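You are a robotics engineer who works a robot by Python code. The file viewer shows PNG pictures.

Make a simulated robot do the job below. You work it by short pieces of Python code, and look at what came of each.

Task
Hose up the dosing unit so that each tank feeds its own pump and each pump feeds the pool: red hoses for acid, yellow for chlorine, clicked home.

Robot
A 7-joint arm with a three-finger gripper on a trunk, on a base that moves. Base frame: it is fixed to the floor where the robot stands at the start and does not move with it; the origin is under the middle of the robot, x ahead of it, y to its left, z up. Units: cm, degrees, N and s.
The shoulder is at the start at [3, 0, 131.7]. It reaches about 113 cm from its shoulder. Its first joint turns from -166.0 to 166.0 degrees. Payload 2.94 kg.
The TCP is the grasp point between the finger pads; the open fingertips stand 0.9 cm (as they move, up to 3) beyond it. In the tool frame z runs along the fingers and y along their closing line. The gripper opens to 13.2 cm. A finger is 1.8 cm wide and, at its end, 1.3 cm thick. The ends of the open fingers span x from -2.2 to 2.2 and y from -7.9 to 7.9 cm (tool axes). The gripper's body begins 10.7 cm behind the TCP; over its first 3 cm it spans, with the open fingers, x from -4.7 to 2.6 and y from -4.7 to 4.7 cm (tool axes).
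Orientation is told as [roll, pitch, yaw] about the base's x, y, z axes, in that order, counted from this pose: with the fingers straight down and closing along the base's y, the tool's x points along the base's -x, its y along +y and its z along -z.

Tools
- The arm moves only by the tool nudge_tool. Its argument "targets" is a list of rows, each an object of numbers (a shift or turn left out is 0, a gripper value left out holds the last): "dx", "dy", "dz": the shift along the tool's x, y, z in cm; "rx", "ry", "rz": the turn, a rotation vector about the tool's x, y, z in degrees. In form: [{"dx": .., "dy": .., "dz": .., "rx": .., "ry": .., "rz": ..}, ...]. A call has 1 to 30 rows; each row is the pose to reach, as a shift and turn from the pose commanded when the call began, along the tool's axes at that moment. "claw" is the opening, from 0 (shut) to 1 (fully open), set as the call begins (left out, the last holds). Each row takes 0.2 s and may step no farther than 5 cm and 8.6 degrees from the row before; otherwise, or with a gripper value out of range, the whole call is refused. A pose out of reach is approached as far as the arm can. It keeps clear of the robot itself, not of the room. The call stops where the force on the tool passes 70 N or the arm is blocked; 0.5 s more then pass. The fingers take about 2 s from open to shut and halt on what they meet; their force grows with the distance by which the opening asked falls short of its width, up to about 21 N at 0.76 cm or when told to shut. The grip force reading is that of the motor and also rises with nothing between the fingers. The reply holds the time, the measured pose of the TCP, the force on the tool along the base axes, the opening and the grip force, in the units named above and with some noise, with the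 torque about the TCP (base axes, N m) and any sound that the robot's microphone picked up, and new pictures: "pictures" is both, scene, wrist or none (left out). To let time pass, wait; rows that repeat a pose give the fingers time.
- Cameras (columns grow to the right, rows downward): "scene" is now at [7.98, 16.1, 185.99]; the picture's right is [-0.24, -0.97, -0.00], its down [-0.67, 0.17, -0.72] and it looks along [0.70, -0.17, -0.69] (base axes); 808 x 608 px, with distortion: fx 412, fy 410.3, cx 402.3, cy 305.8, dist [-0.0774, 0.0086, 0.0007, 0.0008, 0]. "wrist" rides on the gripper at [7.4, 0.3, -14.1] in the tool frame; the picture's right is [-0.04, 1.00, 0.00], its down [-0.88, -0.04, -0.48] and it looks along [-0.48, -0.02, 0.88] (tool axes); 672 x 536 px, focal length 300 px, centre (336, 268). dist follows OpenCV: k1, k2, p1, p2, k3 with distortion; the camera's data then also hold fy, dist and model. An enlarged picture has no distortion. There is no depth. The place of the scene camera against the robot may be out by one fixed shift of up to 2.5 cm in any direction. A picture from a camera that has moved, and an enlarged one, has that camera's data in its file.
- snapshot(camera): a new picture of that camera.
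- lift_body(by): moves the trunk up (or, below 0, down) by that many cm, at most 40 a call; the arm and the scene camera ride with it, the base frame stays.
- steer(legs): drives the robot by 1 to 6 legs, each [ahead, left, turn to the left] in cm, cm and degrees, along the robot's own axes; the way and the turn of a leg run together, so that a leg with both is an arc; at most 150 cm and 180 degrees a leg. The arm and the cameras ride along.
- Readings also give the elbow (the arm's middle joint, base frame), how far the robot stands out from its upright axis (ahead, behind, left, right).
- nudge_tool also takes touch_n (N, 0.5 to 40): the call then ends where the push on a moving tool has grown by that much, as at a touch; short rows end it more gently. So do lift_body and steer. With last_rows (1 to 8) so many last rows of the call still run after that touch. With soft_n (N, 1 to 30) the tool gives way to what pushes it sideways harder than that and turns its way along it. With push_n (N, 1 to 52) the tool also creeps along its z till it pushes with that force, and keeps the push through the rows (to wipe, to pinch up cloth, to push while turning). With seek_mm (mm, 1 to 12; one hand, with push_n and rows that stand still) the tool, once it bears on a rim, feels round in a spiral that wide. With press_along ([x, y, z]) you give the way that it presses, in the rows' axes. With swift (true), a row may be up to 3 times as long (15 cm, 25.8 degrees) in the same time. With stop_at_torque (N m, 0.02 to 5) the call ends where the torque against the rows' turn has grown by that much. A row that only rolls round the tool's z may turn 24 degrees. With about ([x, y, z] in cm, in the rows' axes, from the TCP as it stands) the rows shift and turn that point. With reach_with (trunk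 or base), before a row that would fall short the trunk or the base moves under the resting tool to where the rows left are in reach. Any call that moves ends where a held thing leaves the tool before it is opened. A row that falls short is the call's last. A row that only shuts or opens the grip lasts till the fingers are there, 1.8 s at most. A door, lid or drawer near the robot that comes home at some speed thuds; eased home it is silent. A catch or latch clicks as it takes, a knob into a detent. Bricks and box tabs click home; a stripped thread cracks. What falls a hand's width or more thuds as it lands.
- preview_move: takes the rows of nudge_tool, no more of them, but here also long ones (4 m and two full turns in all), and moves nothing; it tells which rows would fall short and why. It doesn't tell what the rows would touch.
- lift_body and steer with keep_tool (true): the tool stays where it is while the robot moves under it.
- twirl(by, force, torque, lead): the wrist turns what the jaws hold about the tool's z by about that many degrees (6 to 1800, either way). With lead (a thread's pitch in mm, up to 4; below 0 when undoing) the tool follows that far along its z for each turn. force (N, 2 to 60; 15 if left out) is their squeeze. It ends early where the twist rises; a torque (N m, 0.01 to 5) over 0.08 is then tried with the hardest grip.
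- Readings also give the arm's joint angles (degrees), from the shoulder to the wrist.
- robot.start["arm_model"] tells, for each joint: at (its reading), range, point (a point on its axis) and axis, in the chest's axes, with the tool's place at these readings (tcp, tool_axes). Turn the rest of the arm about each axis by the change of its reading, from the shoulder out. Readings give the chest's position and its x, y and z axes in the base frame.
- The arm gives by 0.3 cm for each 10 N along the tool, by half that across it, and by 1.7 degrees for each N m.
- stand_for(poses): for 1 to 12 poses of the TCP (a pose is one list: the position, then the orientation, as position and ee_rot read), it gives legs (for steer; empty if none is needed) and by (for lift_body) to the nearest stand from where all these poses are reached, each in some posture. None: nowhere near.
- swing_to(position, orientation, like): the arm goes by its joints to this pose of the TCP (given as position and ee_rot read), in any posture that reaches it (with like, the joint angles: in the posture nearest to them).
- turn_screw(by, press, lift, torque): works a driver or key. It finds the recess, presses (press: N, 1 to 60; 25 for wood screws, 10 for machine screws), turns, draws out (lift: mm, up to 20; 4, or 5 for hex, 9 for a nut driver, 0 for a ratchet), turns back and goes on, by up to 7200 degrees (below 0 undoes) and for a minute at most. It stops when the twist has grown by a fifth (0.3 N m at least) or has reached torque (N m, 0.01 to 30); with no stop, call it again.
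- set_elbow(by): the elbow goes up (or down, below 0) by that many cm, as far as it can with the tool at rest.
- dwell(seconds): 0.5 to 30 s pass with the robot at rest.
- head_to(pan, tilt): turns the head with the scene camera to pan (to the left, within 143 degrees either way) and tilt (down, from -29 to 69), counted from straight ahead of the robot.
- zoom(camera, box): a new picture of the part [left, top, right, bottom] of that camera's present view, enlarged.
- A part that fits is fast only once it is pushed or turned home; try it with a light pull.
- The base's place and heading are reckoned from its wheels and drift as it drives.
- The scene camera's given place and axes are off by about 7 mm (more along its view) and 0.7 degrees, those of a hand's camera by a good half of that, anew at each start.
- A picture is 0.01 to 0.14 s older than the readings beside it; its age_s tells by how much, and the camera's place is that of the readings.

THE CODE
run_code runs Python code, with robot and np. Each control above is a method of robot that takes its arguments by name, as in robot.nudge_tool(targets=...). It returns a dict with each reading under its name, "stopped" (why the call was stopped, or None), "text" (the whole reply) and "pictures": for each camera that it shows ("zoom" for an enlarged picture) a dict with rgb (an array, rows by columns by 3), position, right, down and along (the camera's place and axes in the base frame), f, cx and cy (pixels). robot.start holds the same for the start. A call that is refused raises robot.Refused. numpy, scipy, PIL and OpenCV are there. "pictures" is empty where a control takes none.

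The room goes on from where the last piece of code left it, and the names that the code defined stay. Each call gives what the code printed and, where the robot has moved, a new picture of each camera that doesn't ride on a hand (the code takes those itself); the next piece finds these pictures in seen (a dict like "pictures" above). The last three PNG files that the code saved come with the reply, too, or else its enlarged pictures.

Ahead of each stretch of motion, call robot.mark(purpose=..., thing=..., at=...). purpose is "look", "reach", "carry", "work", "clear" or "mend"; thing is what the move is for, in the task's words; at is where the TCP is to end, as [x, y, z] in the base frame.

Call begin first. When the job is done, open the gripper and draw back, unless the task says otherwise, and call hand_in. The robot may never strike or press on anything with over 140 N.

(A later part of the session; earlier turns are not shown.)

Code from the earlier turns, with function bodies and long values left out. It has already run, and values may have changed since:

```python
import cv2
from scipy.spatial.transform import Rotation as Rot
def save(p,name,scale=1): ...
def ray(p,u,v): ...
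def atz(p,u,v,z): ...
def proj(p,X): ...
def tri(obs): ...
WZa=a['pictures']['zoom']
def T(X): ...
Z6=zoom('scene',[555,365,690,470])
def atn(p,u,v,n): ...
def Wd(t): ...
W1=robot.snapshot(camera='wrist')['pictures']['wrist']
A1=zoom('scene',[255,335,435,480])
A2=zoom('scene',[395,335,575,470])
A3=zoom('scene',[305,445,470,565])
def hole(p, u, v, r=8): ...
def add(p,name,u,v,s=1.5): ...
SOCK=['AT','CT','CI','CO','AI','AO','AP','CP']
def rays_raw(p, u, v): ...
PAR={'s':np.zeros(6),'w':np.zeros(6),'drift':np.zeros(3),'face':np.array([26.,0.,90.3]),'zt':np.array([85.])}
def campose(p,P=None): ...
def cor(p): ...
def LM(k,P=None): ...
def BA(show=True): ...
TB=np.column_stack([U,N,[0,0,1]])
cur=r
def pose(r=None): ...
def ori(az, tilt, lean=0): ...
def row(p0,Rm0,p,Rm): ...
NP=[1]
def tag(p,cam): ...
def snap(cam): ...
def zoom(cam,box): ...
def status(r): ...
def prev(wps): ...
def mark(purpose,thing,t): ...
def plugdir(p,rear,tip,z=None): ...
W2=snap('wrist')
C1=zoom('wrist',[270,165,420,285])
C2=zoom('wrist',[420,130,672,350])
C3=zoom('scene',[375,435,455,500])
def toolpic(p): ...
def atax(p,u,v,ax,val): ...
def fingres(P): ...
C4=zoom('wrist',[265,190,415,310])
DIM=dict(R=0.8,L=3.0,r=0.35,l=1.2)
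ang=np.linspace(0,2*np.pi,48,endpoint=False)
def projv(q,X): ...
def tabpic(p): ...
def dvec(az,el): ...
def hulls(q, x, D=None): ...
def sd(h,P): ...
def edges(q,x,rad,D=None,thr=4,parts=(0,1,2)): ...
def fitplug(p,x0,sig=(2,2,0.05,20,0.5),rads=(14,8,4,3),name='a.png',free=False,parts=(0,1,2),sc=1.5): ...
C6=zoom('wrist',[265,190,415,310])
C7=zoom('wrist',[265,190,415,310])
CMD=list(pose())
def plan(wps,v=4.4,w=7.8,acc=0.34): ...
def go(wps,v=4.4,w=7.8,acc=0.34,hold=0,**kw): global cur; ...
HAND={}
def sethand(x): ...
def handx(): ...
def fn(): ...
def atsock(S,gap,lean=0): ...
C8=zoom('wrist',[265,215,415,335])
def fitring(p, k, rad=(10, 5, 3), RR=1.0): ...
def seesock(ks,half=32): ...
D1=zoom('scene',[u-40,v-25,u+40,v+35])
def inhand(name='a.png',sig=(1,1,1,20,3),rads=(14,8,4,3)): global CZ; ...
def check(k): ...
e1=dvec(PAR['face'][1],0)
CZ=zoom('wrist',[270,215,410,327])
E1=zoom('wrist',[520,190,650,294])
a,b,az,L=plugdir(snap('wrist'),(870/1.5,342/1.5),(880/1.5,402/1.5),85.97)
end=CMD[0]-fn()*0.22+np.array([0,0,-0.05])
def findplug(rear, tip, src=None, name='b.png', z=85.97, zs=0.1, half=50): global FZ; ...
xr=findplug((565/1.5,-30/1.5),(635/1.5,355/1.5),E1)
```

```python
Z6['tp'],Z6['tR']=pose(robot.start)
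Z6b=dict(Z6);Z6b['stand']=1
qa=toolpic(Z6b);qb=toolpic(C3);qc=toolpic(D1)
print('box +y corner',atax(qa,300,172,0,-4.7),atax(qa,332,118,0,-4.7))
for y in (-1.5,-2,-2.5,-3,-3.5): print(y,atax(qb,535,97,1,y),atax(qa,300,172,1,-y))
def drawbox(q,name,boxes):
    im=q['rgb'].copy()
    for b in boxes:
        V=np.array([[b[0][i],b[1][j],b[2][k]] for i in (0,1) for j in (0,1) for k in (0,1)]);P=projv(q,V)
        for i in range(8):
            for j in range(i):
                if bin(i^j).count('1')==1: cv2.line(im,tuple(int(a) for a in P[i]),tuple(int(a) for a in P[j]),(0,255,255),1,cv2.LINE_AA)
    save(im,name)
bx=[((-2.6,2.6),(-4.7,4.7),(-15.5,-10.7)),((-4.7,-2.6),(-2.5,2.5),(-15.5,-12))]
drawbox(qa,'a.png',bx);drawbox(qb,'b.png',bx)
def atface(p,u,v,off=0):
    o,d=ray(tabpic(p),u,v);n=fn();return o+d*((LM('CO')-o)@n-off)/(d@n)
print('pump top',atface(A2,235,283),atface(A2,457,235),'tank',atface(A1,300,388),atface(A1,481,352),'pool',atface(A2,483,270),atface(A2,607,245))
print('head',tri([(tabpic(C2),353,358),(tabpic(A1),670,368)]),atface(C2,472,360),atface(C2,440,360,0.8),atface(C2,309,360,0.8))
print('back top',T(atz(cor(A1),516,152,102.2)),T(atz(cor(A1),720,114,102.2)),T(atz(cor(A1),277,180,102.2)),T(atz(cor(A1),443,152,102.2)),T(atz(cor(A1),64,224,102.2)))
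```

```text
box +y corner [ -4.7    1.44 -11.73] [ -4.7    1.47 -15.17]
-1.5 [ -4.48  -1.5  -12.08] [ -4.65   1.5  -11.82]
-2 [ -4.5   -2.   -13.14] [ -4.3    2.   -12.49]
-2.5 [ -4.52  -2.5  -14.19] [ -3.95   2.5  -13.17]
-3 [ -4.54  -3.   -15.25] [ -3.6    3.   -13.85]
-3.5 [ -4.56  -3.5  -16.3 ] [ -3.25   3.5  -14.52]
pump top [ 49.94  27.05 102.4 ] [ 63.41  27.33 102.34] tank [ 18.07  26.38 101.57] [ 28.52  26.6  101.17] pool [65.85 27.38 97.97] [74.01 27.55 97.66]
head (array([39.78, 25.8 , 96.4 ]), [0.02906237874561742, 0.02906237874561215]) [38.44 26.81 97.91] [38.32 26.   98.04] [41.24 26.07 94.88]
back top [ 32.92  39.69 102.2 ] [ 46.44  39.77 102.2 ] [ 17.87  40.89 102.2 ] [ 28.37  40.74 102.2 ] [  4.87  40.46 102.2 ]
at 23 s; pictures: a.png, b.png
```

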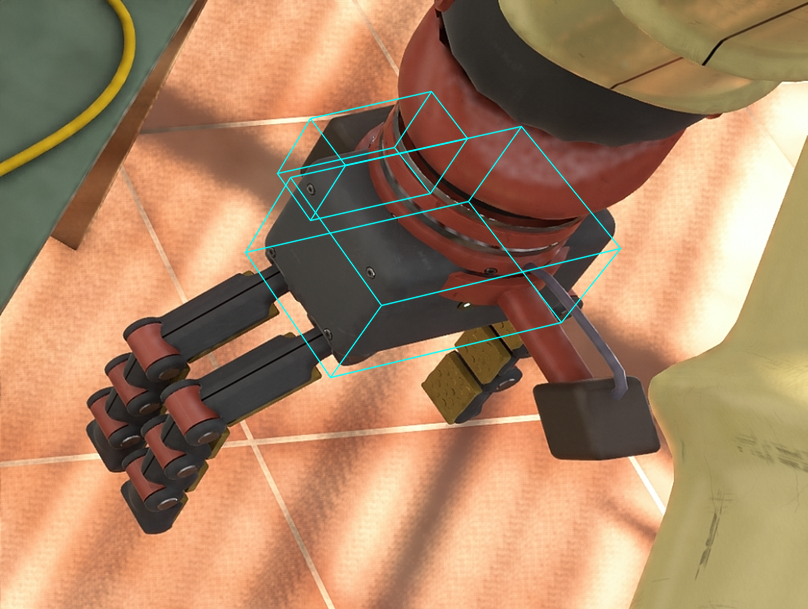

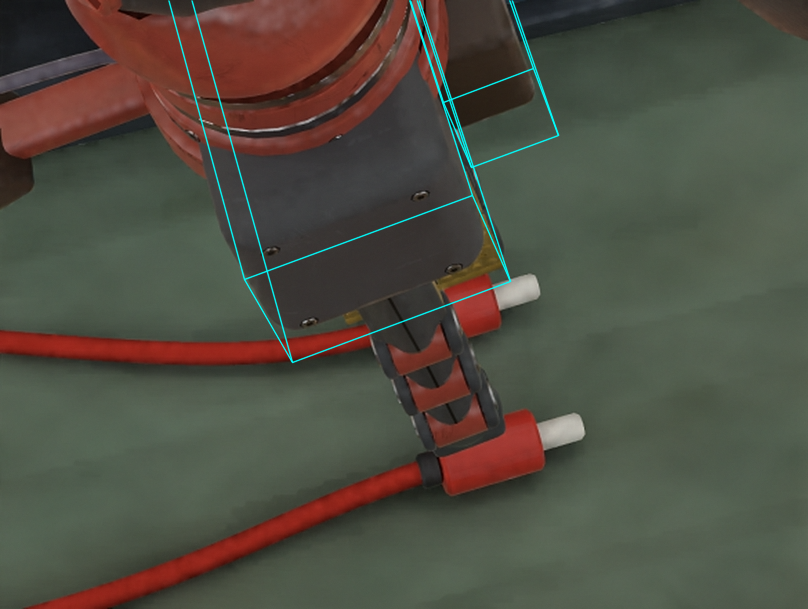

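```python
def boxpts(b,st=0.5):
    g=[np.linspace(min(a),max(a),max(2,int(abs(a[1]-a[0])/st)+1)) for a in b];return np.stack(np.meshgrid(*g),-1).reshape(-1,3)
def grip(w):
    G={};h=w/2
    for nm,xr_,s in (('rear',(.35,2.2),1),('front',(-2.2,-.35),1),('thumb',(-.9,.9),-1)):
        k=(xr_[0]-.12,xr_[1]+.12);pr=boxpts((k,(0,1.9),(-11,-6)));pr[:,1]=s*(pr[:,1]+h+(2.7-h)*(-6-pr[:,2])/5)
        G[nm]=np.vstack([boxpts((xr_,(s*h,s*(h+1.3)),(0,2.75))),boxpts((k,(s*h,s*(h+1.85)),(-7,0.3))),pr])
    G['body']=boxpts(((-2.6,2.6),(-4.7,4.7),(-15.5,-10.7)),.7);G['side']=boxpts(((-4.7,-2.6),(-1.6,1.6),(-15.4,-11.7)))
    G['cam']=boxpts(((3,9.5),(-2,2),(-18,-13)),1)
    G['wrist']=np.array([[r*np.cos(a),r*np.sin(a),z] for z in np.arange(-32,-15.4,1) for r in [3.4 if z>-19 else 4.6] for a in ang])
    return G
def sbox(P,lo,hi):
    d=np.maximum(np.array(lo)-P,P-np.array(hi));return np.linalg.norm(np.maximum(d,0),axis=1)+np.minimum(d.max(1),0)
def envd(P):
    a=np.radians(PAR['face'][1]);Q=P.copy();Q[:,0]=44+(P[:,0]-44)*np.cos(a)+(P[:,1]-PAR['face'][0])*np.sin(a);Q[:,1]=-(P[:,0]-44)*np.sin(a)+(P[:,1]-PAR['face'][0])*np.cos(a)
    E={'tankA':sbox(Q,(4.9,0,85),(15.8,14.7,102)),'tankC':sbox(Q,(17.9,0,85),(28.8,14.7,102)),'pumpC':sbox(Q,(32.8,0,85),(46.8,13,102.7)),'pumpA':sbox(Q,(49.8,0,85),(63.8,13,102.7)),'pool':sbox(Q,(66.3,0,85),(83.3,13,98.3)),'plate':sbox(Q,(3.8,-.5,85),(84.4,16.4,86.2)),
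       'capA':sbox(Q,(8,4.5,100),(13,10,103.8)),'capC':sbox(Q,(21,4.5,100),(26,10,103.8)),'shelf':sbox(P,(45.9,38.5,112.3),(98,70,123)),'wall':63.2-P[:,1]}
    for nm,c in (('headC',39.82),('headA',56.82)):
        r=np.hypot(Q[:,0]-c,Q[:,2]-96.4);f=lambda R_,t:sbox(np.stack([r,Q[:,1],0*r],1),(-9,-t,-9),(R_,1,9));E[nm]=np.minimum(f(2.25,.8),f(.7,1.05))
    E['ring']=np.hypot(np.hypot(P[:,0]-26,P[:,2]-177)-32,P[:,1]-57)-7.5
    return E
def clear(p,Rm,w,n=3):
    out=[]
    for k,X in grip(w).items():
        for e,d in envd(np.array(p)+X@Rm.T).items(): out.append((round(float(d.min()),2),k,e))
    return sorted(out)[:n]
ZT=85.2
def grasp(x,tilt=3,lean=0,daz=0,back=0.3,up=0,w=2.8):
    Rm=ori(x[3]+daz,tilt,lean);c=x[:3]+dvec(x[3],0)*(back+0.65)
    low=max((Rm@np.array(a))[2]*-1 for a in [(2.2,w/2+1,2.75),(-2.2,w/2+1,2.75),(2.2,w/2,2.75),(.9,-w/2-1,2.75),(-.9,-w/2-1,2.75)])
    p=c+Rm[:,0]*0.65;z=ZT+low;p=p+Rm[:,2]*(z-p[2])/Rm[2,2]
    return p+np.array([0,0,up]),Rm
for tilt,lean,daz,back in [(3,0,0,.3),(6,0,0,.1),(5,0,-10,.1),(6,0,-10,0),(4,3,0,0),(5,2,-5,0),(4,2,-5,0)]:
    g=grasp(xr,tilt,lean,daz,back);print(tilt,lean,daz,back,g[0],clear(*g,2.8))
HAND.update(p=np.array([0.05,0,2.25]),d=np.array([-np.cos(.07),0,np.sin(.07)]))
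for k in ('AO','CO','AI','CI'):
    for lean in (0,10,15,20,-15): g=atsock(k,-1.3,lean);print(k,lean,g[0],clear(*g,2.6))
```

```text
3 0 0 0.3 [53.43 22.83 88.06] [(-0.06, 'side', 'pumpA'), (0.2, 'body', 'headA'), (0.21, 'body', 'pumpA')]
6 0 0 0.1 [53.6  22.56 88.16] [(0.47, 'body', 'headA'), (0.77, 'side', 'pumpA'), (0.99, 'body', 'pumpA')]
5 0 -10 0.1 [53.44 22.53 88.13] [(0.6, 'side', 'pumpA'), (0.78, 'body', 'headA'), (1.47, 'body', 'pumpA')]
6 0 -10 0 [53.51 22.41 88.16] [(0.93, 'side', 'pumpA'), (1.09, 'body', 'headA'), (1.78, 'body', 'pumpA')]
4 3 0 0 [53.7  22.6  88.13] [(0.06, 'side', 'pumpA'), (0.12, 'body', 'headA'), (0.35, 'body', 'pumpA')]
5 2 -5 0 [53.62 22.51 88.1 ] [(0.34, 'body', 'headA'), (0.45, 'side', 'pumpA'), (1.02, 'body', 'pumpA')]
4 2 -5 0 [53.61 22.54 88.09] [(0.19, 'body', 'headA'), (0.22, 'side', 'pumpA'), (0.81, 'body', 'pumpA')]
AO 0 [60.9  24.31 92.36] [(0.01, 'front', 'headA'), (0.58, 'front', 'pumpA'), (1.23, 'body', 'pumpA')]
AO 10 [61.29 24.32 92.33] [(0.01, 'front', 'headA'), (0.58, 'front', 'pumpA'), (1.15, 'body', 'pumpA')]
AO 15 [61.48 24.33 92.29] [(0.12, 'front', 'headA'), (0.58, 'front', 'pumpA'), (1.13, 'body', 'pumpA')]
AO 20 [61.66 24.33 92.23] [(0.53, 'front', 'headA'), (0.58, 'front', 'pumpA'), (1.17, 'body', 'pumpA')]
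AO -15 [60.31 24.3  92.29] [(-0.09, 'front', 'headA'), (0.58, 'front', 'pumpA'), (0.71, 'side', 'pumpA')]
CO 0 [43.88 23.96 92.36] [(0.01, 'front', 'headC'), (0.58, 'front', 'pumpC'), (1.23, 'body', 'pumpC')]
CO 10 [44.27 23.97 92.33] [(0.01, 'front', 'headC'), (0.58, 'front', 'pumpC'), (1.12, 'body', 'pumpA')]
CO 15 [44.46 23.97 92.29] [(0.11, 'front', 'headC'), (0.58, 'front', 'pumpC'), (1.04, 'side', 'pumpA')]
CO 20 [44.65 23.97 92.23] [(0.22, 'side', 'pumpA'), (0.51, 'front', 'headC'), (0.58, 'front', 'pumpC')]
CO -15 [43.3  23.95 92.29] [(-0.09, 'front', 'headC'), (0.58, 'front', 'pumpC'), (0.71, 'side', 'pumpC')]
AI 0 [52.88 24.15 92.36] [(0.58, 'front', 'pumpA'), (1.18, 'thumb', 'headA'), (1.23, 'body', 'pumpA')]
AI 10 [53.27 24.15 92.33] [(0.58, 'front', 'pumpA'), (1.11, 'side', 'pumpA'), (1.12, 'body', 'pumpA')]
AI 15 [53.47 24.16 92.29] [(0.58, 'front', 'pumpA'), (0.71, 'side', 'pumpA'), (1.12, 'body', 'pumpA')]
AI 20 [53.65 24.16 92.23] [(0.22, 'side', 'pumpA'), (0.58, 'front', 'pumpA'), (0.68, 'front', 'headA')]
AI -15 [52.3  24.13 92.29] [(0.58, 'front', 'pumpA'), (1.08, 'side', 'pumpC'), (1.12, 'body', 'pumpC')]
CI 0 [35.89 23.79 92.36] [(0.58, 'front', 'pumpC'), (1.18, 'thumb', 'headC'), (1.23, 'body', 'pumpC')]
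CI 10 [36.28 23.8  92.33] [(0.58, 'front', 'pumpC'), (1.11, 'side', 'pumpC'), (1.12, 'body', 'pumpC')]
CI 15 [36.47 23.8  92.29] [(0.58, 'front', 'pumpC'), (0.71, 'side', 'pumpC'), (1.12, 'body', 'pumpC')]
CI 20 [36.66 23.81 92.23] [(0.22, 'side', 'pumpC'), (0.58, 'front', 'pumpC'), (0.68, 'front', 'headC')]
CI -15 [35.3  23.78 92.29] [(0.58, 'front', 'pumpC'), (1.12, 'body', 'tankC'), (1.13, 'body', 'pumpC')]
at 23 s; pictures: none, as the robot has not moved
```

```python
def pathclear(wps,w=2.8,v=1.0):
    rows,P,Q=plan(wps,v,3,1);c=[clear(p,q,w,1)[0]+(i,) for i,(p,q) in enumerate(zip(P,Q))];print('path clearance',sorted(c)[:3],'of',len(c))
def letgo(w=2.8):
    global cur
    cur=robot.nudge_tool(targets=[{}],claw=w/13.2);NP[0]+=1;status(cur);CMD[:]=pose()
g=grasp(xr,5,0,-10,0.1);pre=(g[0]+[0.1,-0.4,1.9],g[1])
up=(pose()[0]+[0,-2,3],ori(92,3))
pathclear([up,((57,21.5,93.5),ori(106,5)),pre])
mark('clear','red plug in ACID TO POOL',up[0]);letgo()
mark('reach','front red hose, second plug',pre[0])
go([up,((57,21.5,93.5),ori(106,5)),pre],v=2.8)
xr=findplug(xr[:3],xr[:3]+4*dvec(xr[3],0),zs=.3)
W=snap('wrist');save(W,'w.png',1.3)
```

```text
path clearance [(0.69, 'front', 'pool', 0), (1.0, 'side', 'pumpA', 22), (1.16, 'front', 'pool', 1)] of 23
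t 24.9 TCP [70.34 25.12 92.25] az 91.8 tilt 0.8 F [-0.59 -1.3   0.  ] w 2.86 g 0.0 stop None j [27.3, 33.3, 41.9, 72.3, 1.0, 31.5, -29.5]
  >> mean force: [-0.17, -1.31, -0.2]
  >> joints allow a turn about the tool's z of: [200.0, -140.0]
t 27.9 TCP [53.55 22.15 90.02] az 110.4 tilt 5.2 F [-0.58 -0.44  0.3 ] w 2.86 g 0.1 stop None j [13.6, 23.8, 50.8, 84.2, 9.4, 16.7, -42.5]
  >> joints allow a turn about the tool's z of: [220.0, -130.0]
plug [ 53.22  22.68  85.99 120.11   1.97]
at 28 s; pictures: scene, b.png, w.png
```

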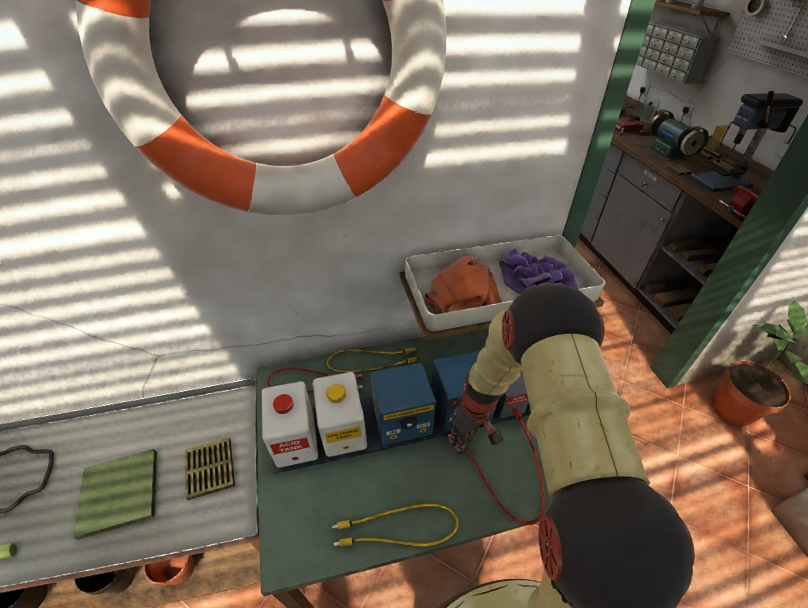

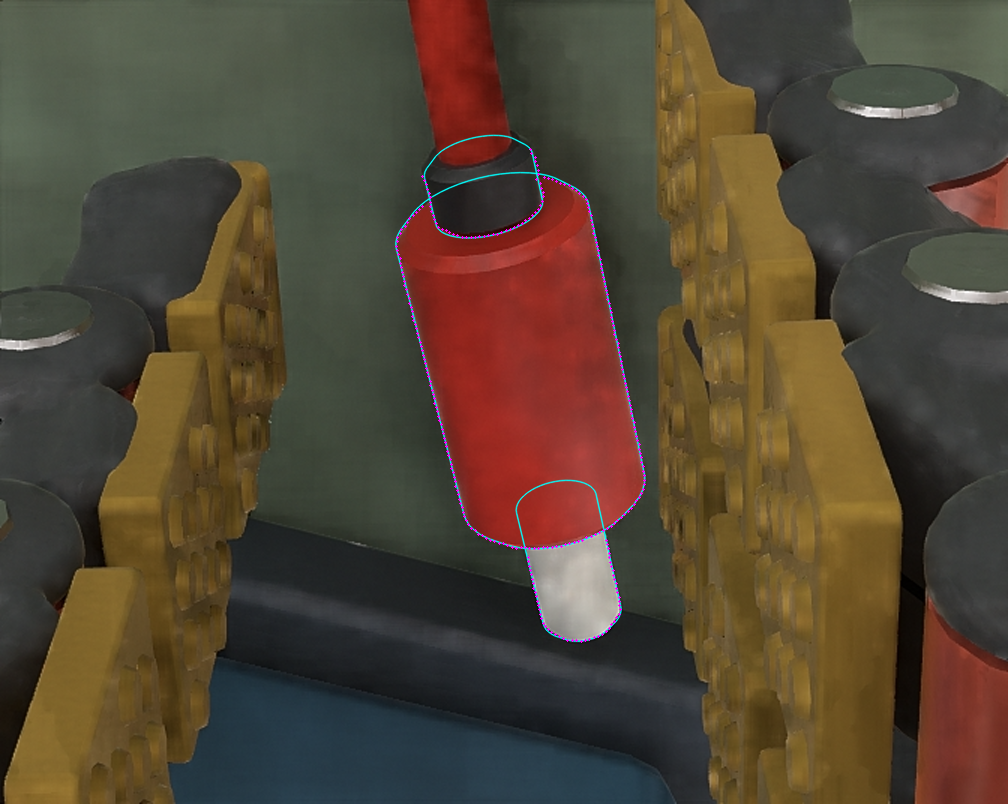

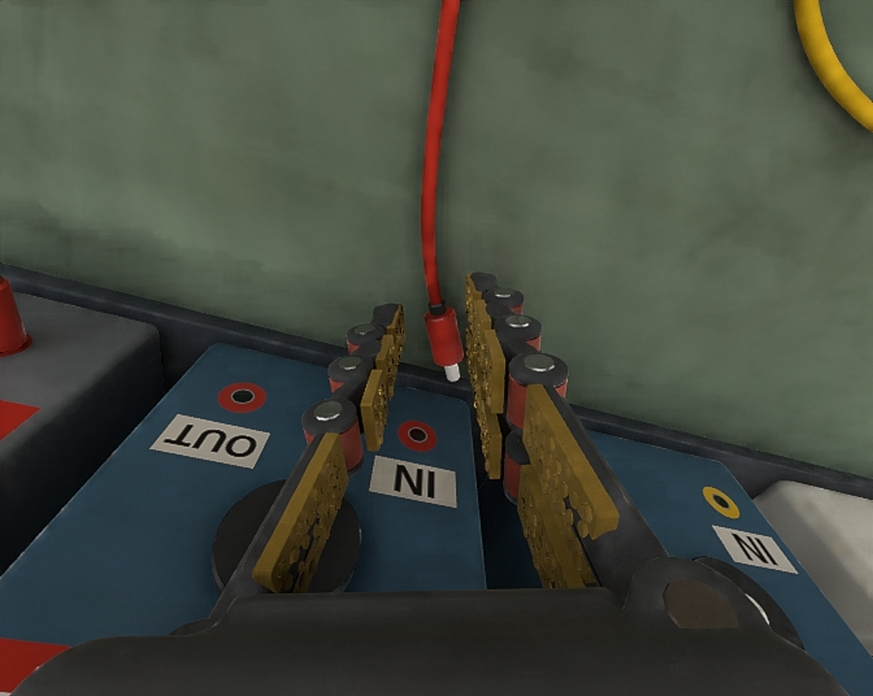

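```python
so=seesock(['AO','AI','CI']);BA(False);print(PAR['face'],PAR['w'],[LM(k)[0].round(2) for k in SOCK],PAR['pp_w%d'%NP[0]])
xr=findplug(xr[:3],xr[:3]+4*dvec(xr[3],0),zs=.3,name=None)
def shut():
    global cur
    cur=robot.nudge_tool(targets=[{}],claw=0);NP[0]+=1;status(cur)
def take(g,x,thing):
    mark('reach',thing,g[0]);go([(g[0]+[0,0,1.0],g[1]),g],v=0.9,acc=.5);shut()
    p,Rm=pose();pr=Rm.T@(x[:3]-p);pr[1]=0;d=Rm.T@dvec(x[3],x[4]);d[1]=0;HAND.update(p=pr,d=d/np.linalg.norm(d));print('expected',pr,np.degrees(np.arcsin(HAND['d'][2])))
    return inhand(sig=(1,1,.15,20,1.5))
g=grasp(xr,5,0,-10,0.1);print(g[0],clear(*g,2.8))
x=take(g,xr,'front red hose, second plug');print(x)
```

```text
AO [60.73 27.27 90.15] r 0.942 120
AI [52.79 27.11 90.14] r 0.943 120
CI [35.87 26.75 90.13] r 0.947 120
[26.95  1.22 90.13] [ 0.11  0.01  0.06  0.35 -0.12 -0.31] [np.float64(10.3), np.float64(23.3), np.float64(35.8), np.float64(43.8), np.float64(52.8), np.float64(60.81), np.float64(70.33), np.float64(79.33)] [-0.01 -0.02 -0.03  0.01 -0.01  0.02]
plug [ 53.25  22.62  86.05 120.06   2.04]
[53.16 22.49 88.13] [(0.67, 'side', 'pumpA'), (0.85, 'body', 'headA'), (1.57, 'body', 'pumpA')]
t 29.0 TCP [53.27 22.44 88.08] az 109.9 tilt 5.1 F [ 0.1 -0.7 -0.1] w 2.86 g 0.1 stop None j [13.1, 26.3, 51.1, 82.4, 9.7, 15.7, -41.8]
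  >> joints allow a turn about the tool's z of: [220.0, -130.0]
t 30.0 TCP [53.28 22.37 88.1 ] az 109.9 tilt 5.1 F [-0.6  0.2  0. ] w 1.57 g 20.6 stop None j [13.0, 26.3, 51.2, 82.5, 9.6, 15.6, -41.8]
  >> mean force: [0.08, -0.12, 0.01]
  >> joints allow a turn about the tool's z of: [220.0, -130.0]
expected [-0.07  0.    2.06] 2.993867282399395
in hand [-0.04  0.16  2.12] yaw -0.2 pitch 2.3
[ 53.06  22.54  85.99 109.65   2.76]
at 30 s; pictures: scene, a.png
```

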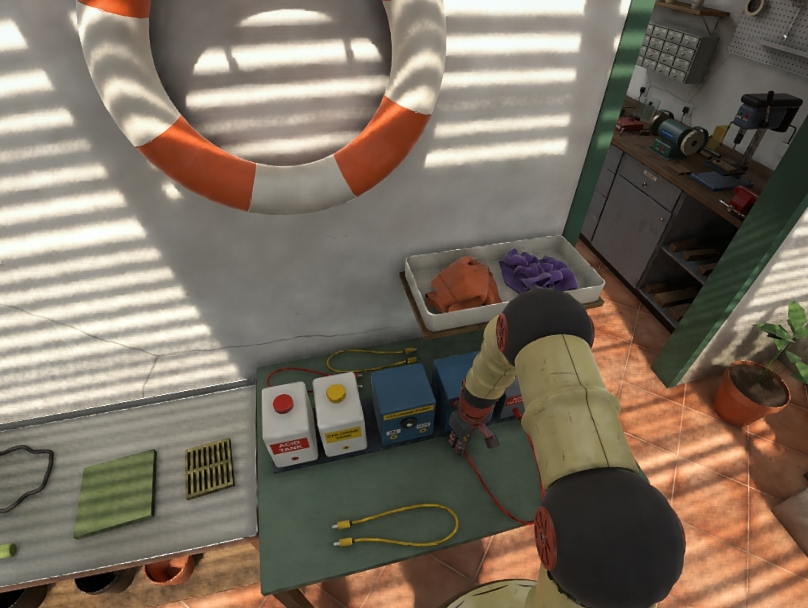

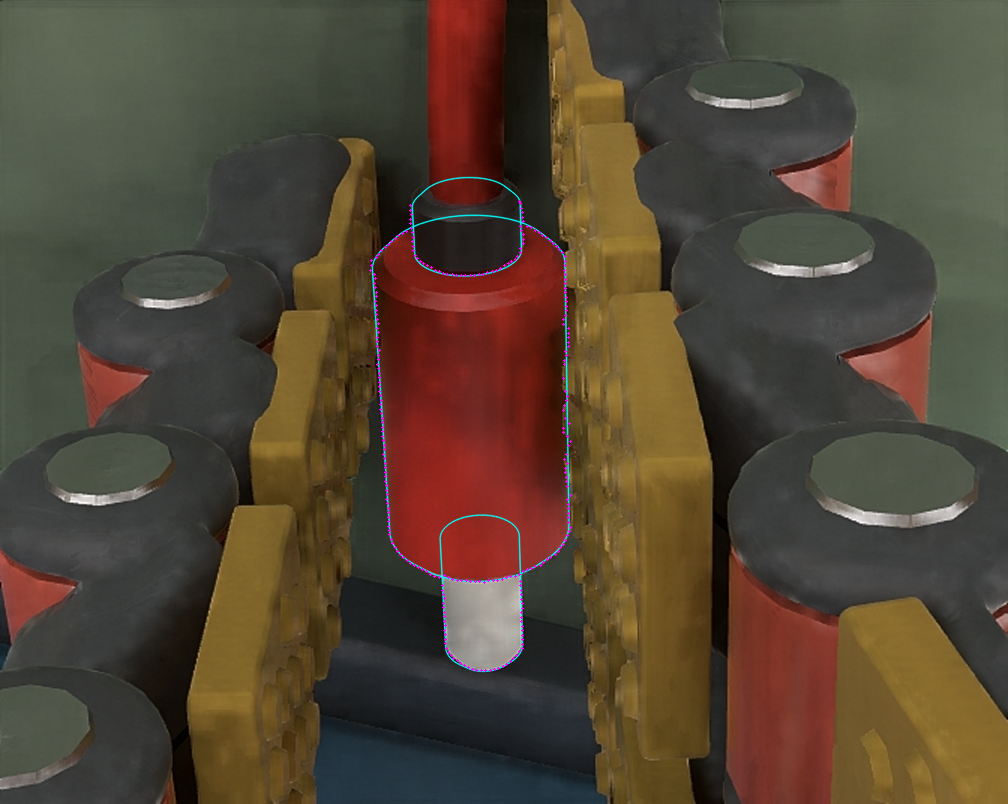

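```python
print([np.round(snap('wrist')['position'],2).tolist() for i in range(3)])
pics=[W2,C1,C4,C6,C7,C8,E1,W,CZ,W1]
CT_p=np.mean([(TB@p['tR']).T@(p['position']-Wd(p['tp'])) for p in pics],0)
CT_R=Rot.from_matrix([(TB@p['tR']).T@np.column_stack([p['right'],p['down'],p['along']]) for p in pics]).mean().as_matrix();print(CT_p)
def picpose(p):
    Rw=Rot.from_matrix(np.column_stack([p['right'],p['down'],p['along']])).as_matrix()@CT_R.T
    return T(p['position']-Rw@CT_p),TB.T@Rw
_pose0=pose;_pc={}
def pose(r=None):
    if r is not None and r is not cur: return _pose0(r)
    if _pc.get('k') is not cur: _pc.update(k=cur,v=picpose(robot.snapshot(camera='wrist')['pictures']['wrist']))
    return _pc['v'][0].copy(),_pc['v'][1].copy()
print(pose()[0],_pose0(cur)[0])
x=inhand(None,sig=(1,1,.15,20,1.5))
e=atsock('AO',0.35,17);m=atsock('AO',1.6,14)
wps=[((54.2,21.8,90.5),ori(106,5,3)),(m[0]+[-1.2,0,0],m[1]),e];pathclear(wps,1.6)
mark('carry','front red hose to acid pump OUT',e[0])
go(wps,v=1.8,w=5)
x,C=check('AO')
```

```text
[[87.29, -56.63, 101.52], [87.29, -56.63, 101.52], [87.29, -56.63, 101.52]]
[  7.37   0.34 -14.11]
[53.17 22.3  88.1 ] [53.28 22.37 88.1 ]
in hand [-0.07  0.03  2.12] yaw -0.3 pitch 2.1
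path clearance [(0.92, 'side', 'pumpA', 0), (1.12, 'side', 'pumpA', 1), (1.19, 'side', 'pumpA', 11)] of 12
t 32.9 TCP [61.61 22.61 92.16] az 90.7 tilt 2.0 F [-0.24  0.18  0.7 ] w 1.57 g 20.8 stop None j [27.7, 29.9, 46.3, 75.0, 26.3, 37.8, -50.6]
  >> joints allow a turn about the tool's z of: [220.0, -120.0]
in hand [-0.1   0.02  2.18] yaw -0.2 pitch 1.7
plug [60.96 22.78 90.08 90.93  0.27] sock [61.   27.31 90.3 ] r 0.947 n 99 model [60.81 27.31 90.13]
tip-sock: side -0.11 depth -0.37 up -0.19
at 33 s; pictures: scene, a.png
```

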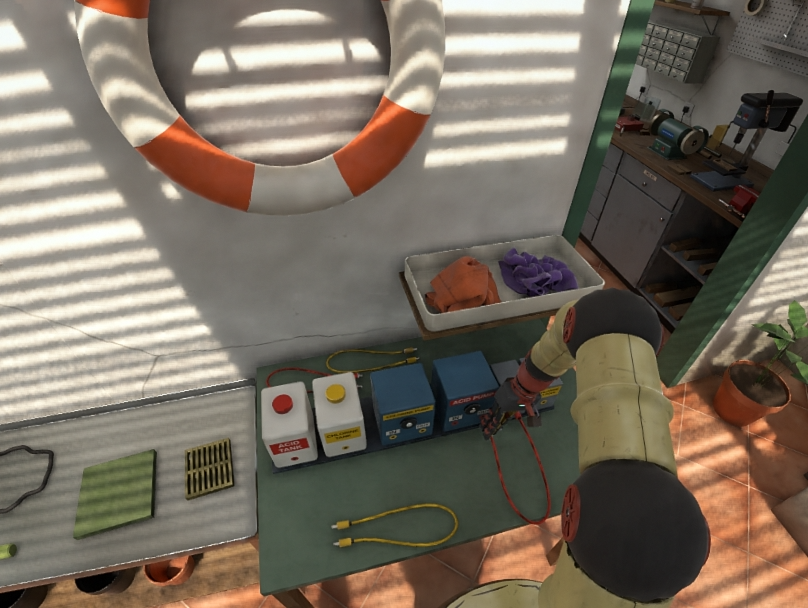

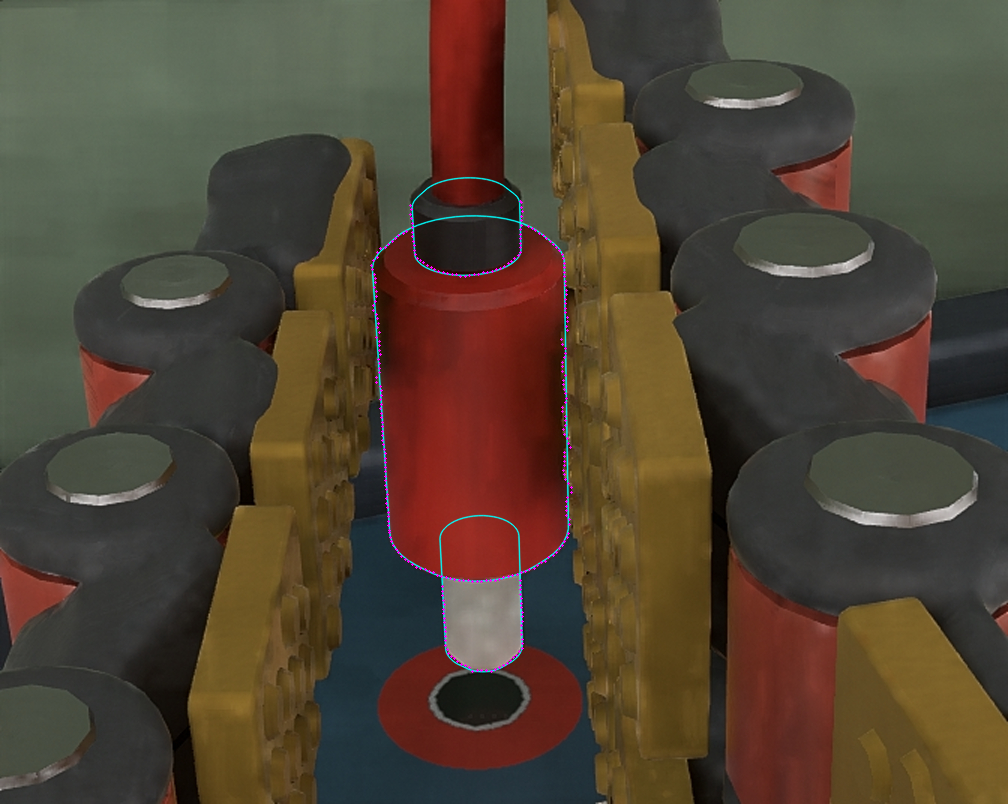

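```python
def insert(k,x,C,thing,wpic=0.4,extra=0.42):
    Rm=pose()[1];tip=x[:3]+(DIM['L']+DIM['l'])*dvec(x[3],x[4]);n=fn()
    o=tabpic(CZ)['position'];zc=wpic*C[2]+(1-wpic)*LM(k)[2];Cb=o+(C-o)*(zc-o[2])/(C[2]-o[2])
    d=Cb-tip;gap=d@n;lat=d-gap*n;print('gap',gap,'corr',lat)
    end=CMD[0]+lat+n*(gap+1.3+extra)
    mark('work',thing,end)
    go([(CMD[0]+lat+n*max(gap-0.12,0.02),CMD[1]),(end,CMD[1])],v=0.24,acc=1,touch_n=17)
    save(zoom('wrist',[270,215,410,327]),'a.png')
    return 'snap' in cur['text']
def tug(thing,N_=3.5):
    F=TB.T@np.array(cur['contact_force']);n=fn();end=CMD[0]-n*(N_-F@n)/24
    mark('work',thing,end);p0=pose()[0]
    go([(end,CMD[1])],v=0.16,acc=1);print('moved',(pose()[0]-p0)@n)
    save(zoom('wrist',[270,215,410,327]),'b.png')
if insert('AO',x,C,'front red hose into acid pump OUT'): tug('light pull on the red plug in acid pump OUT')
```

```text
gap 0.4548897513338891 corr [0.08 0.   0.1 ]
t 35.4 TCP [61.68 24.34 92.21] az 91.0 tilt 1.5 F [-1.8  -8.63  2.9 ] w 1.57 g 20.9 stop None j [26.9, 32.6, 44.5, 72.2, 25.0, 40.0, -48.5]
  >> joints allow a turn about the tool's z of: [220.0, -130.0]
  >> heard: snap
t 36.3 TCP [61.54 24.26 92.08] az 90.9 tilt 1.9 F [-2.39  1.15 -2.4 ] w 1.57 g 20.3 stop None j [27.0, 32.0, 44.9, 72.8, 25.5, 39.3, -49.1]
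  >> joints allow a turn about the tool's z of: [220.0, -120.0]
moved -0.07303591222259037
at 36 s; pictures: scene, a.png, b.png
```

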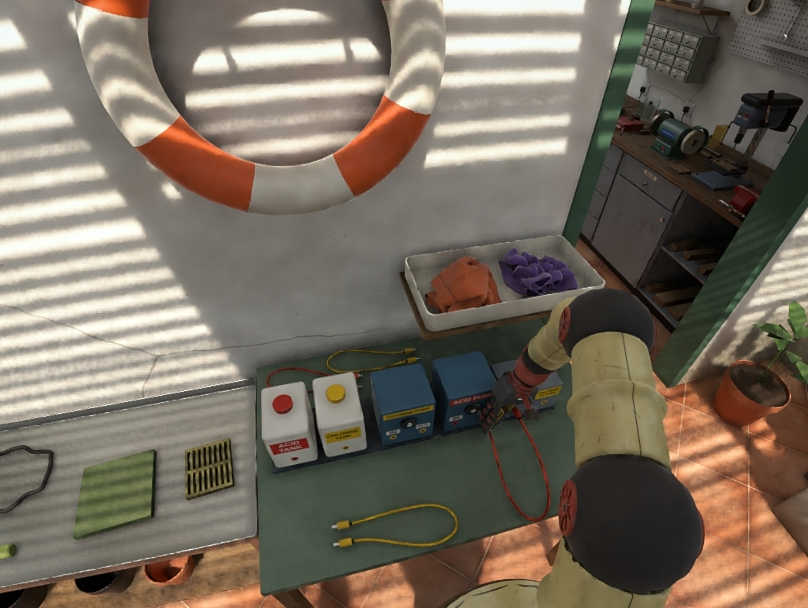

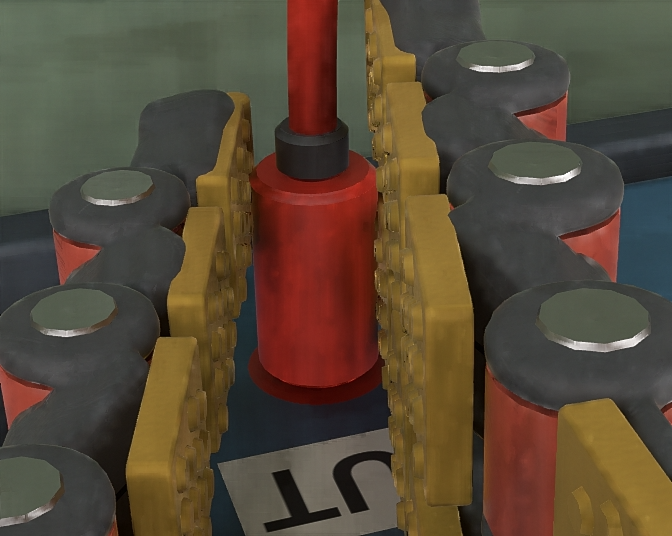

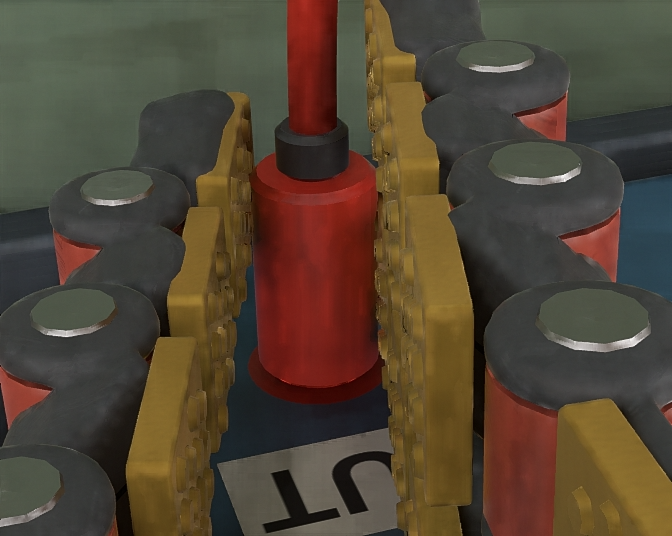

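```python
xy=fitplug([WZa,A3],[21.3,5.0,85.97,176,0],sig=(2,2,.05,20,.3),name=None,rads=(6,4,3));print(xy)
g=grasp(xy,3,0,0,0.0);pre=(g[0]+[0.1,0,2.0],g[1])
p,Rm=pose();up=(p-Rm[:,2]*2.6+[0,-2,0],Rm)
wps=[up,((52,16,97),ori(115,3,5)),((27,5.6,93.5),ori(170,3)),pre];pathclear(wps)
mark('clear','red plug in acid pump OUT',up[0]);letgo(2.7)
mark('reach','front yellow hose, first plug',pre[0])
go(wps,v=4)
xy=findplug(xy[:3],xy[:3]+4*dvec(xy[3],0),zs=.3)
save(zoom('scene',[420,370,600,540]),'c.png')
```

```text
[ 21.28   5.16  85.92 177.63  -0.02]
path clearance [(0.71, 'front', 'headA', 0), (1.24, 'front', 'headA', 1), (1.87, 'front', 'headA', 2)] of 50
t 37.4 TCP [61.57 24.16 92.26] az 91.0 tilt 1.8 F [-0.14 -0.02  0.  ] w 2.77 g 0.0 stop None j [27.0, 31.8, 44.8, 72.9, 25.5, 39.4, -49.0]
  >> mean force: [0.31, 1.04, -0.82]
  >> joints allow a turn about the tool's z of: [220.0, -120.0]
t 41.6 TCP [21.5   5.41 89.53] az 177.2 tilt 2.8 F [-0.36 -0.98  0.5 ] w 2.77 g 0.1 stop None j [-29.2, 11.2, 62.0, 94.4, 13.0, 10.9, -70.4]
  >> joints allow a turn about the tool's z of: [360.0, -110.0]
plug [ 21.32   5.23  85.96 179.2    4.14]
at 42 s; pictures: scene, b.png, c.png
```

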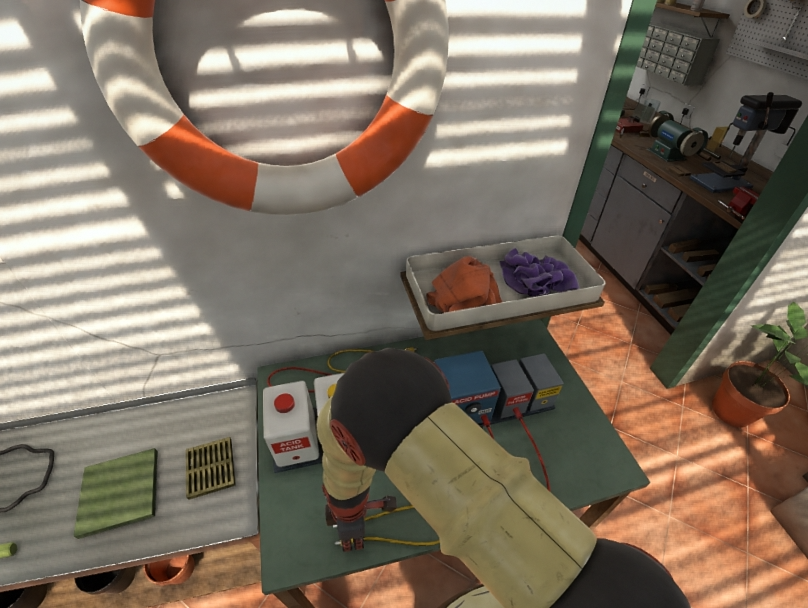

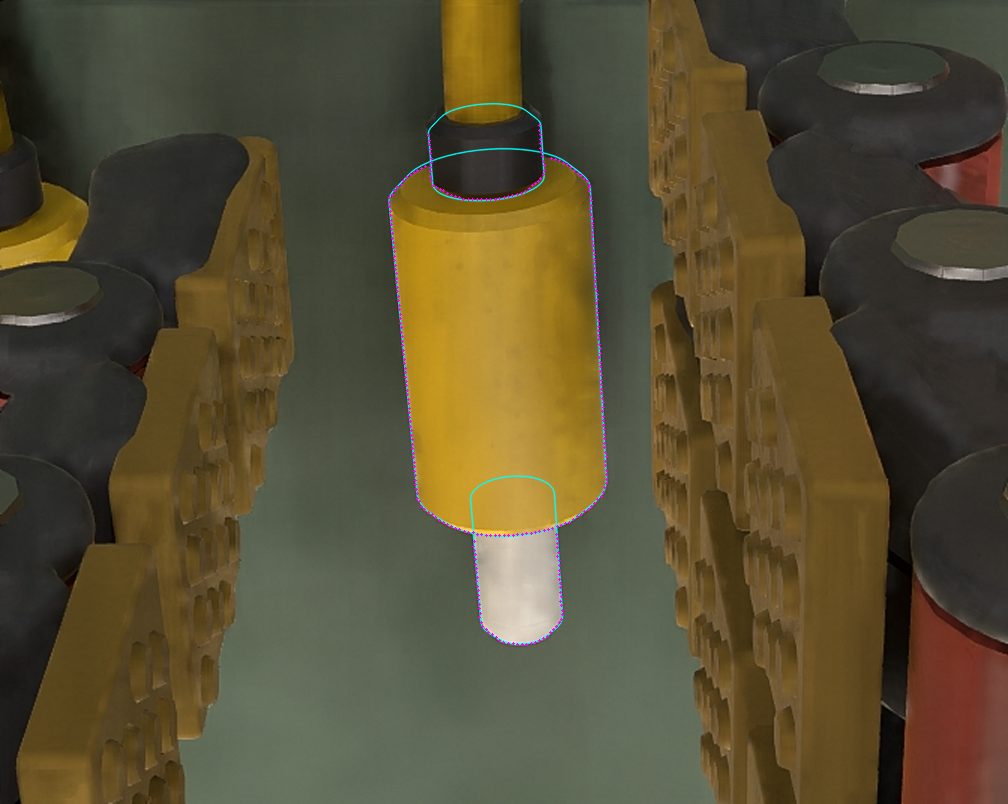

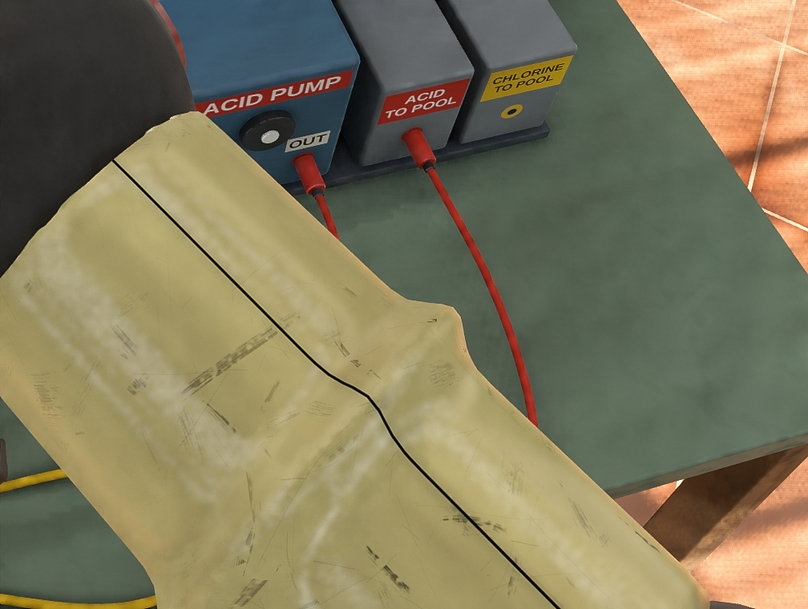

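```python
def go(wps,v=4.4,w=7.8,acc=0.34,hold=0,**kw):
    global cur
    rows,P,Q=plan(wps,v,w,acc);rows=rows+[rows[-1]]*hold;trav=np.linalg.norm(P[-1]-CMD[0])
    cur=robot.nudge_tool(targets=rows,**kw);NP[0]+=1;status(cur)
    p,Rm=pose();F=TB.T@np.array(cur['contact_force'])
    if np.linalg.norm(F)>2.5: p=p-F/26
    k=1.0 if (cur['stopped'] or 'push_n' in kw or 'soft_n' in kw) else min(1,0.35+trav/30)
    CMD[0]=P[-1]+k*(p-P[-1]);CMD[1]=Q[-1]@Rot.from_rotvec((1 if cur['stopped'] else 0.5)*Rot.from_matrix(Q[-1].T@Rm).as_rotvec()).as_matrix()
    return cur
CMD[:]=pose();xy[4]=2.5
g=grasp(xy,4.5,0,0,0.0);print(g[0])
def take(g,x,thing):
    mark('reach',thing,g[0]);go([(g[0]+[0,0,0.8],g[1]),g],v=0.9,acc=.5);shut()
    p,Rm=pose();pr=Rm.T@(x[:3]-p);pr[1]=0;d=Rm.T@dvec(x[3],x[4]);d[1]=0;HAND.update(p=pr,d=d/np.linalg.norm(d));print('expected',pr,np.degrees(np.arcsin(HAND['d'][2])))
    return inhand(sig=(1,1,.15,20,1.5))
x=take(g,xy,'front yellow hose, first plug');print(x)
```

```text
[21.49  5.23 88.11]
t 42.6 TCP [21.57  5.21 88.52] az 179.5 tilt 4.4 F [-0.   0.   0.2] w 2.77 g 0.1 stop None j [-28.5, 9.1, 67.5, 90.8, 20.9, 10.7, -81.2]
  >> joints allow a turn about the tool's z of: [360.0, -100.0]
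t 43.5 TCP [21.53  5.11 88.43] az 179.5 tilt 4.6 F [0.3 0.9 0.3] w 1.56 g 20.6 stop None j [-28.3, 8.9, 67.9, 90.5, 21.4, 10.8, -82.0]
  >> mean force: [0.09, 0.05, -0.01]
  >> joints allow a turn about the tool's z of: [360.0, -100.0]
expected [-0.01  0.    2.48] 2.1366868263374066
in hand [-0.04  0.04  2.47] yaw -0.3 pitch -0.1
[ 21.29   5.09  85.97 179.25   4.71]
at 44 s; pictures: scene, a.png
```

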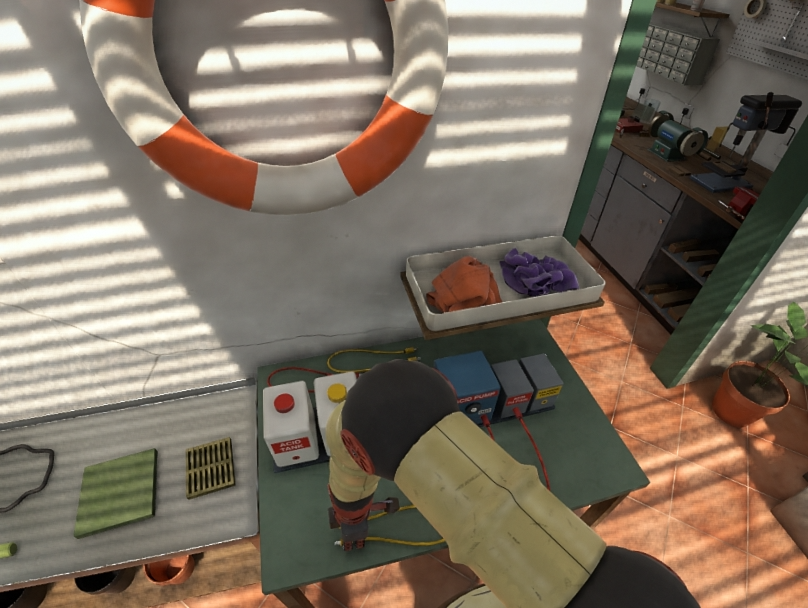

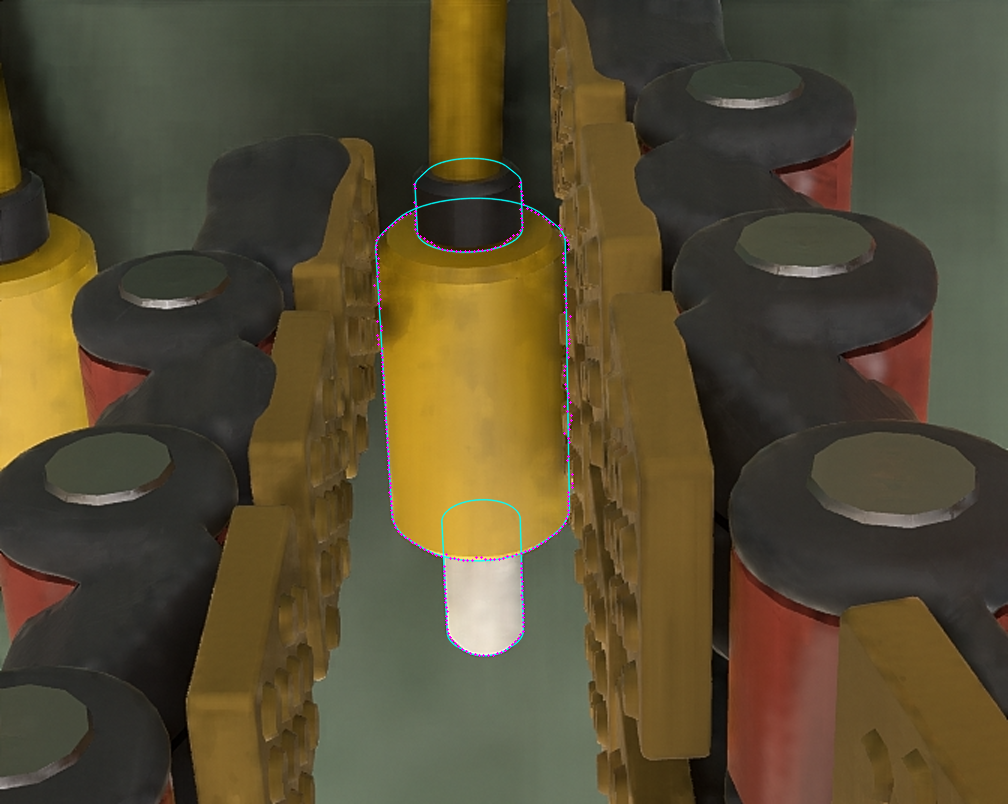

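```python
CMD[:]=pose();z=CMD[0][2]+0.3
wps=[((22,6.8,z),ori(174,4.5)),((27,13,z),ori(150,4.5)),((37,18.6,z),ori(120,4.5)),((48.3,20.6,z),ori(90,4.5))];pathclear(wps,1.6)
mark('carry','front yellow hose to chlorine pump OUT',wps[-1][0])
go(wps,v=2.3,w=6)
x=inhand(sig=(1,1,.15,20,1.5))
W=snap('wrist');save(W,'w.png',1.3)
```

```text
path clearance [(2.64, 'side', 'pumpC', 33), (2.65, 'side', 'pumpC', 30), (2.68, 'side', 'pumpC', 31)] of 34
t 48.1 TCP [48.32 20.61 88.74] az 90.1 tilt 4.4 F [-0.16  0.12 -0.1 ] w 1.56 g 20.8 stop None j [7.1, 26.1, 47.0, 90.4, 4.0, 11.8, -10.8]
  >> joints allow a turn about the tool's z of: [180.0, -160.0]
in hand [-0.05  0.03  2.5 ] yaw -0.1 pitch -0.7
at 48 s; pictures: scene, a.png, w.png
```

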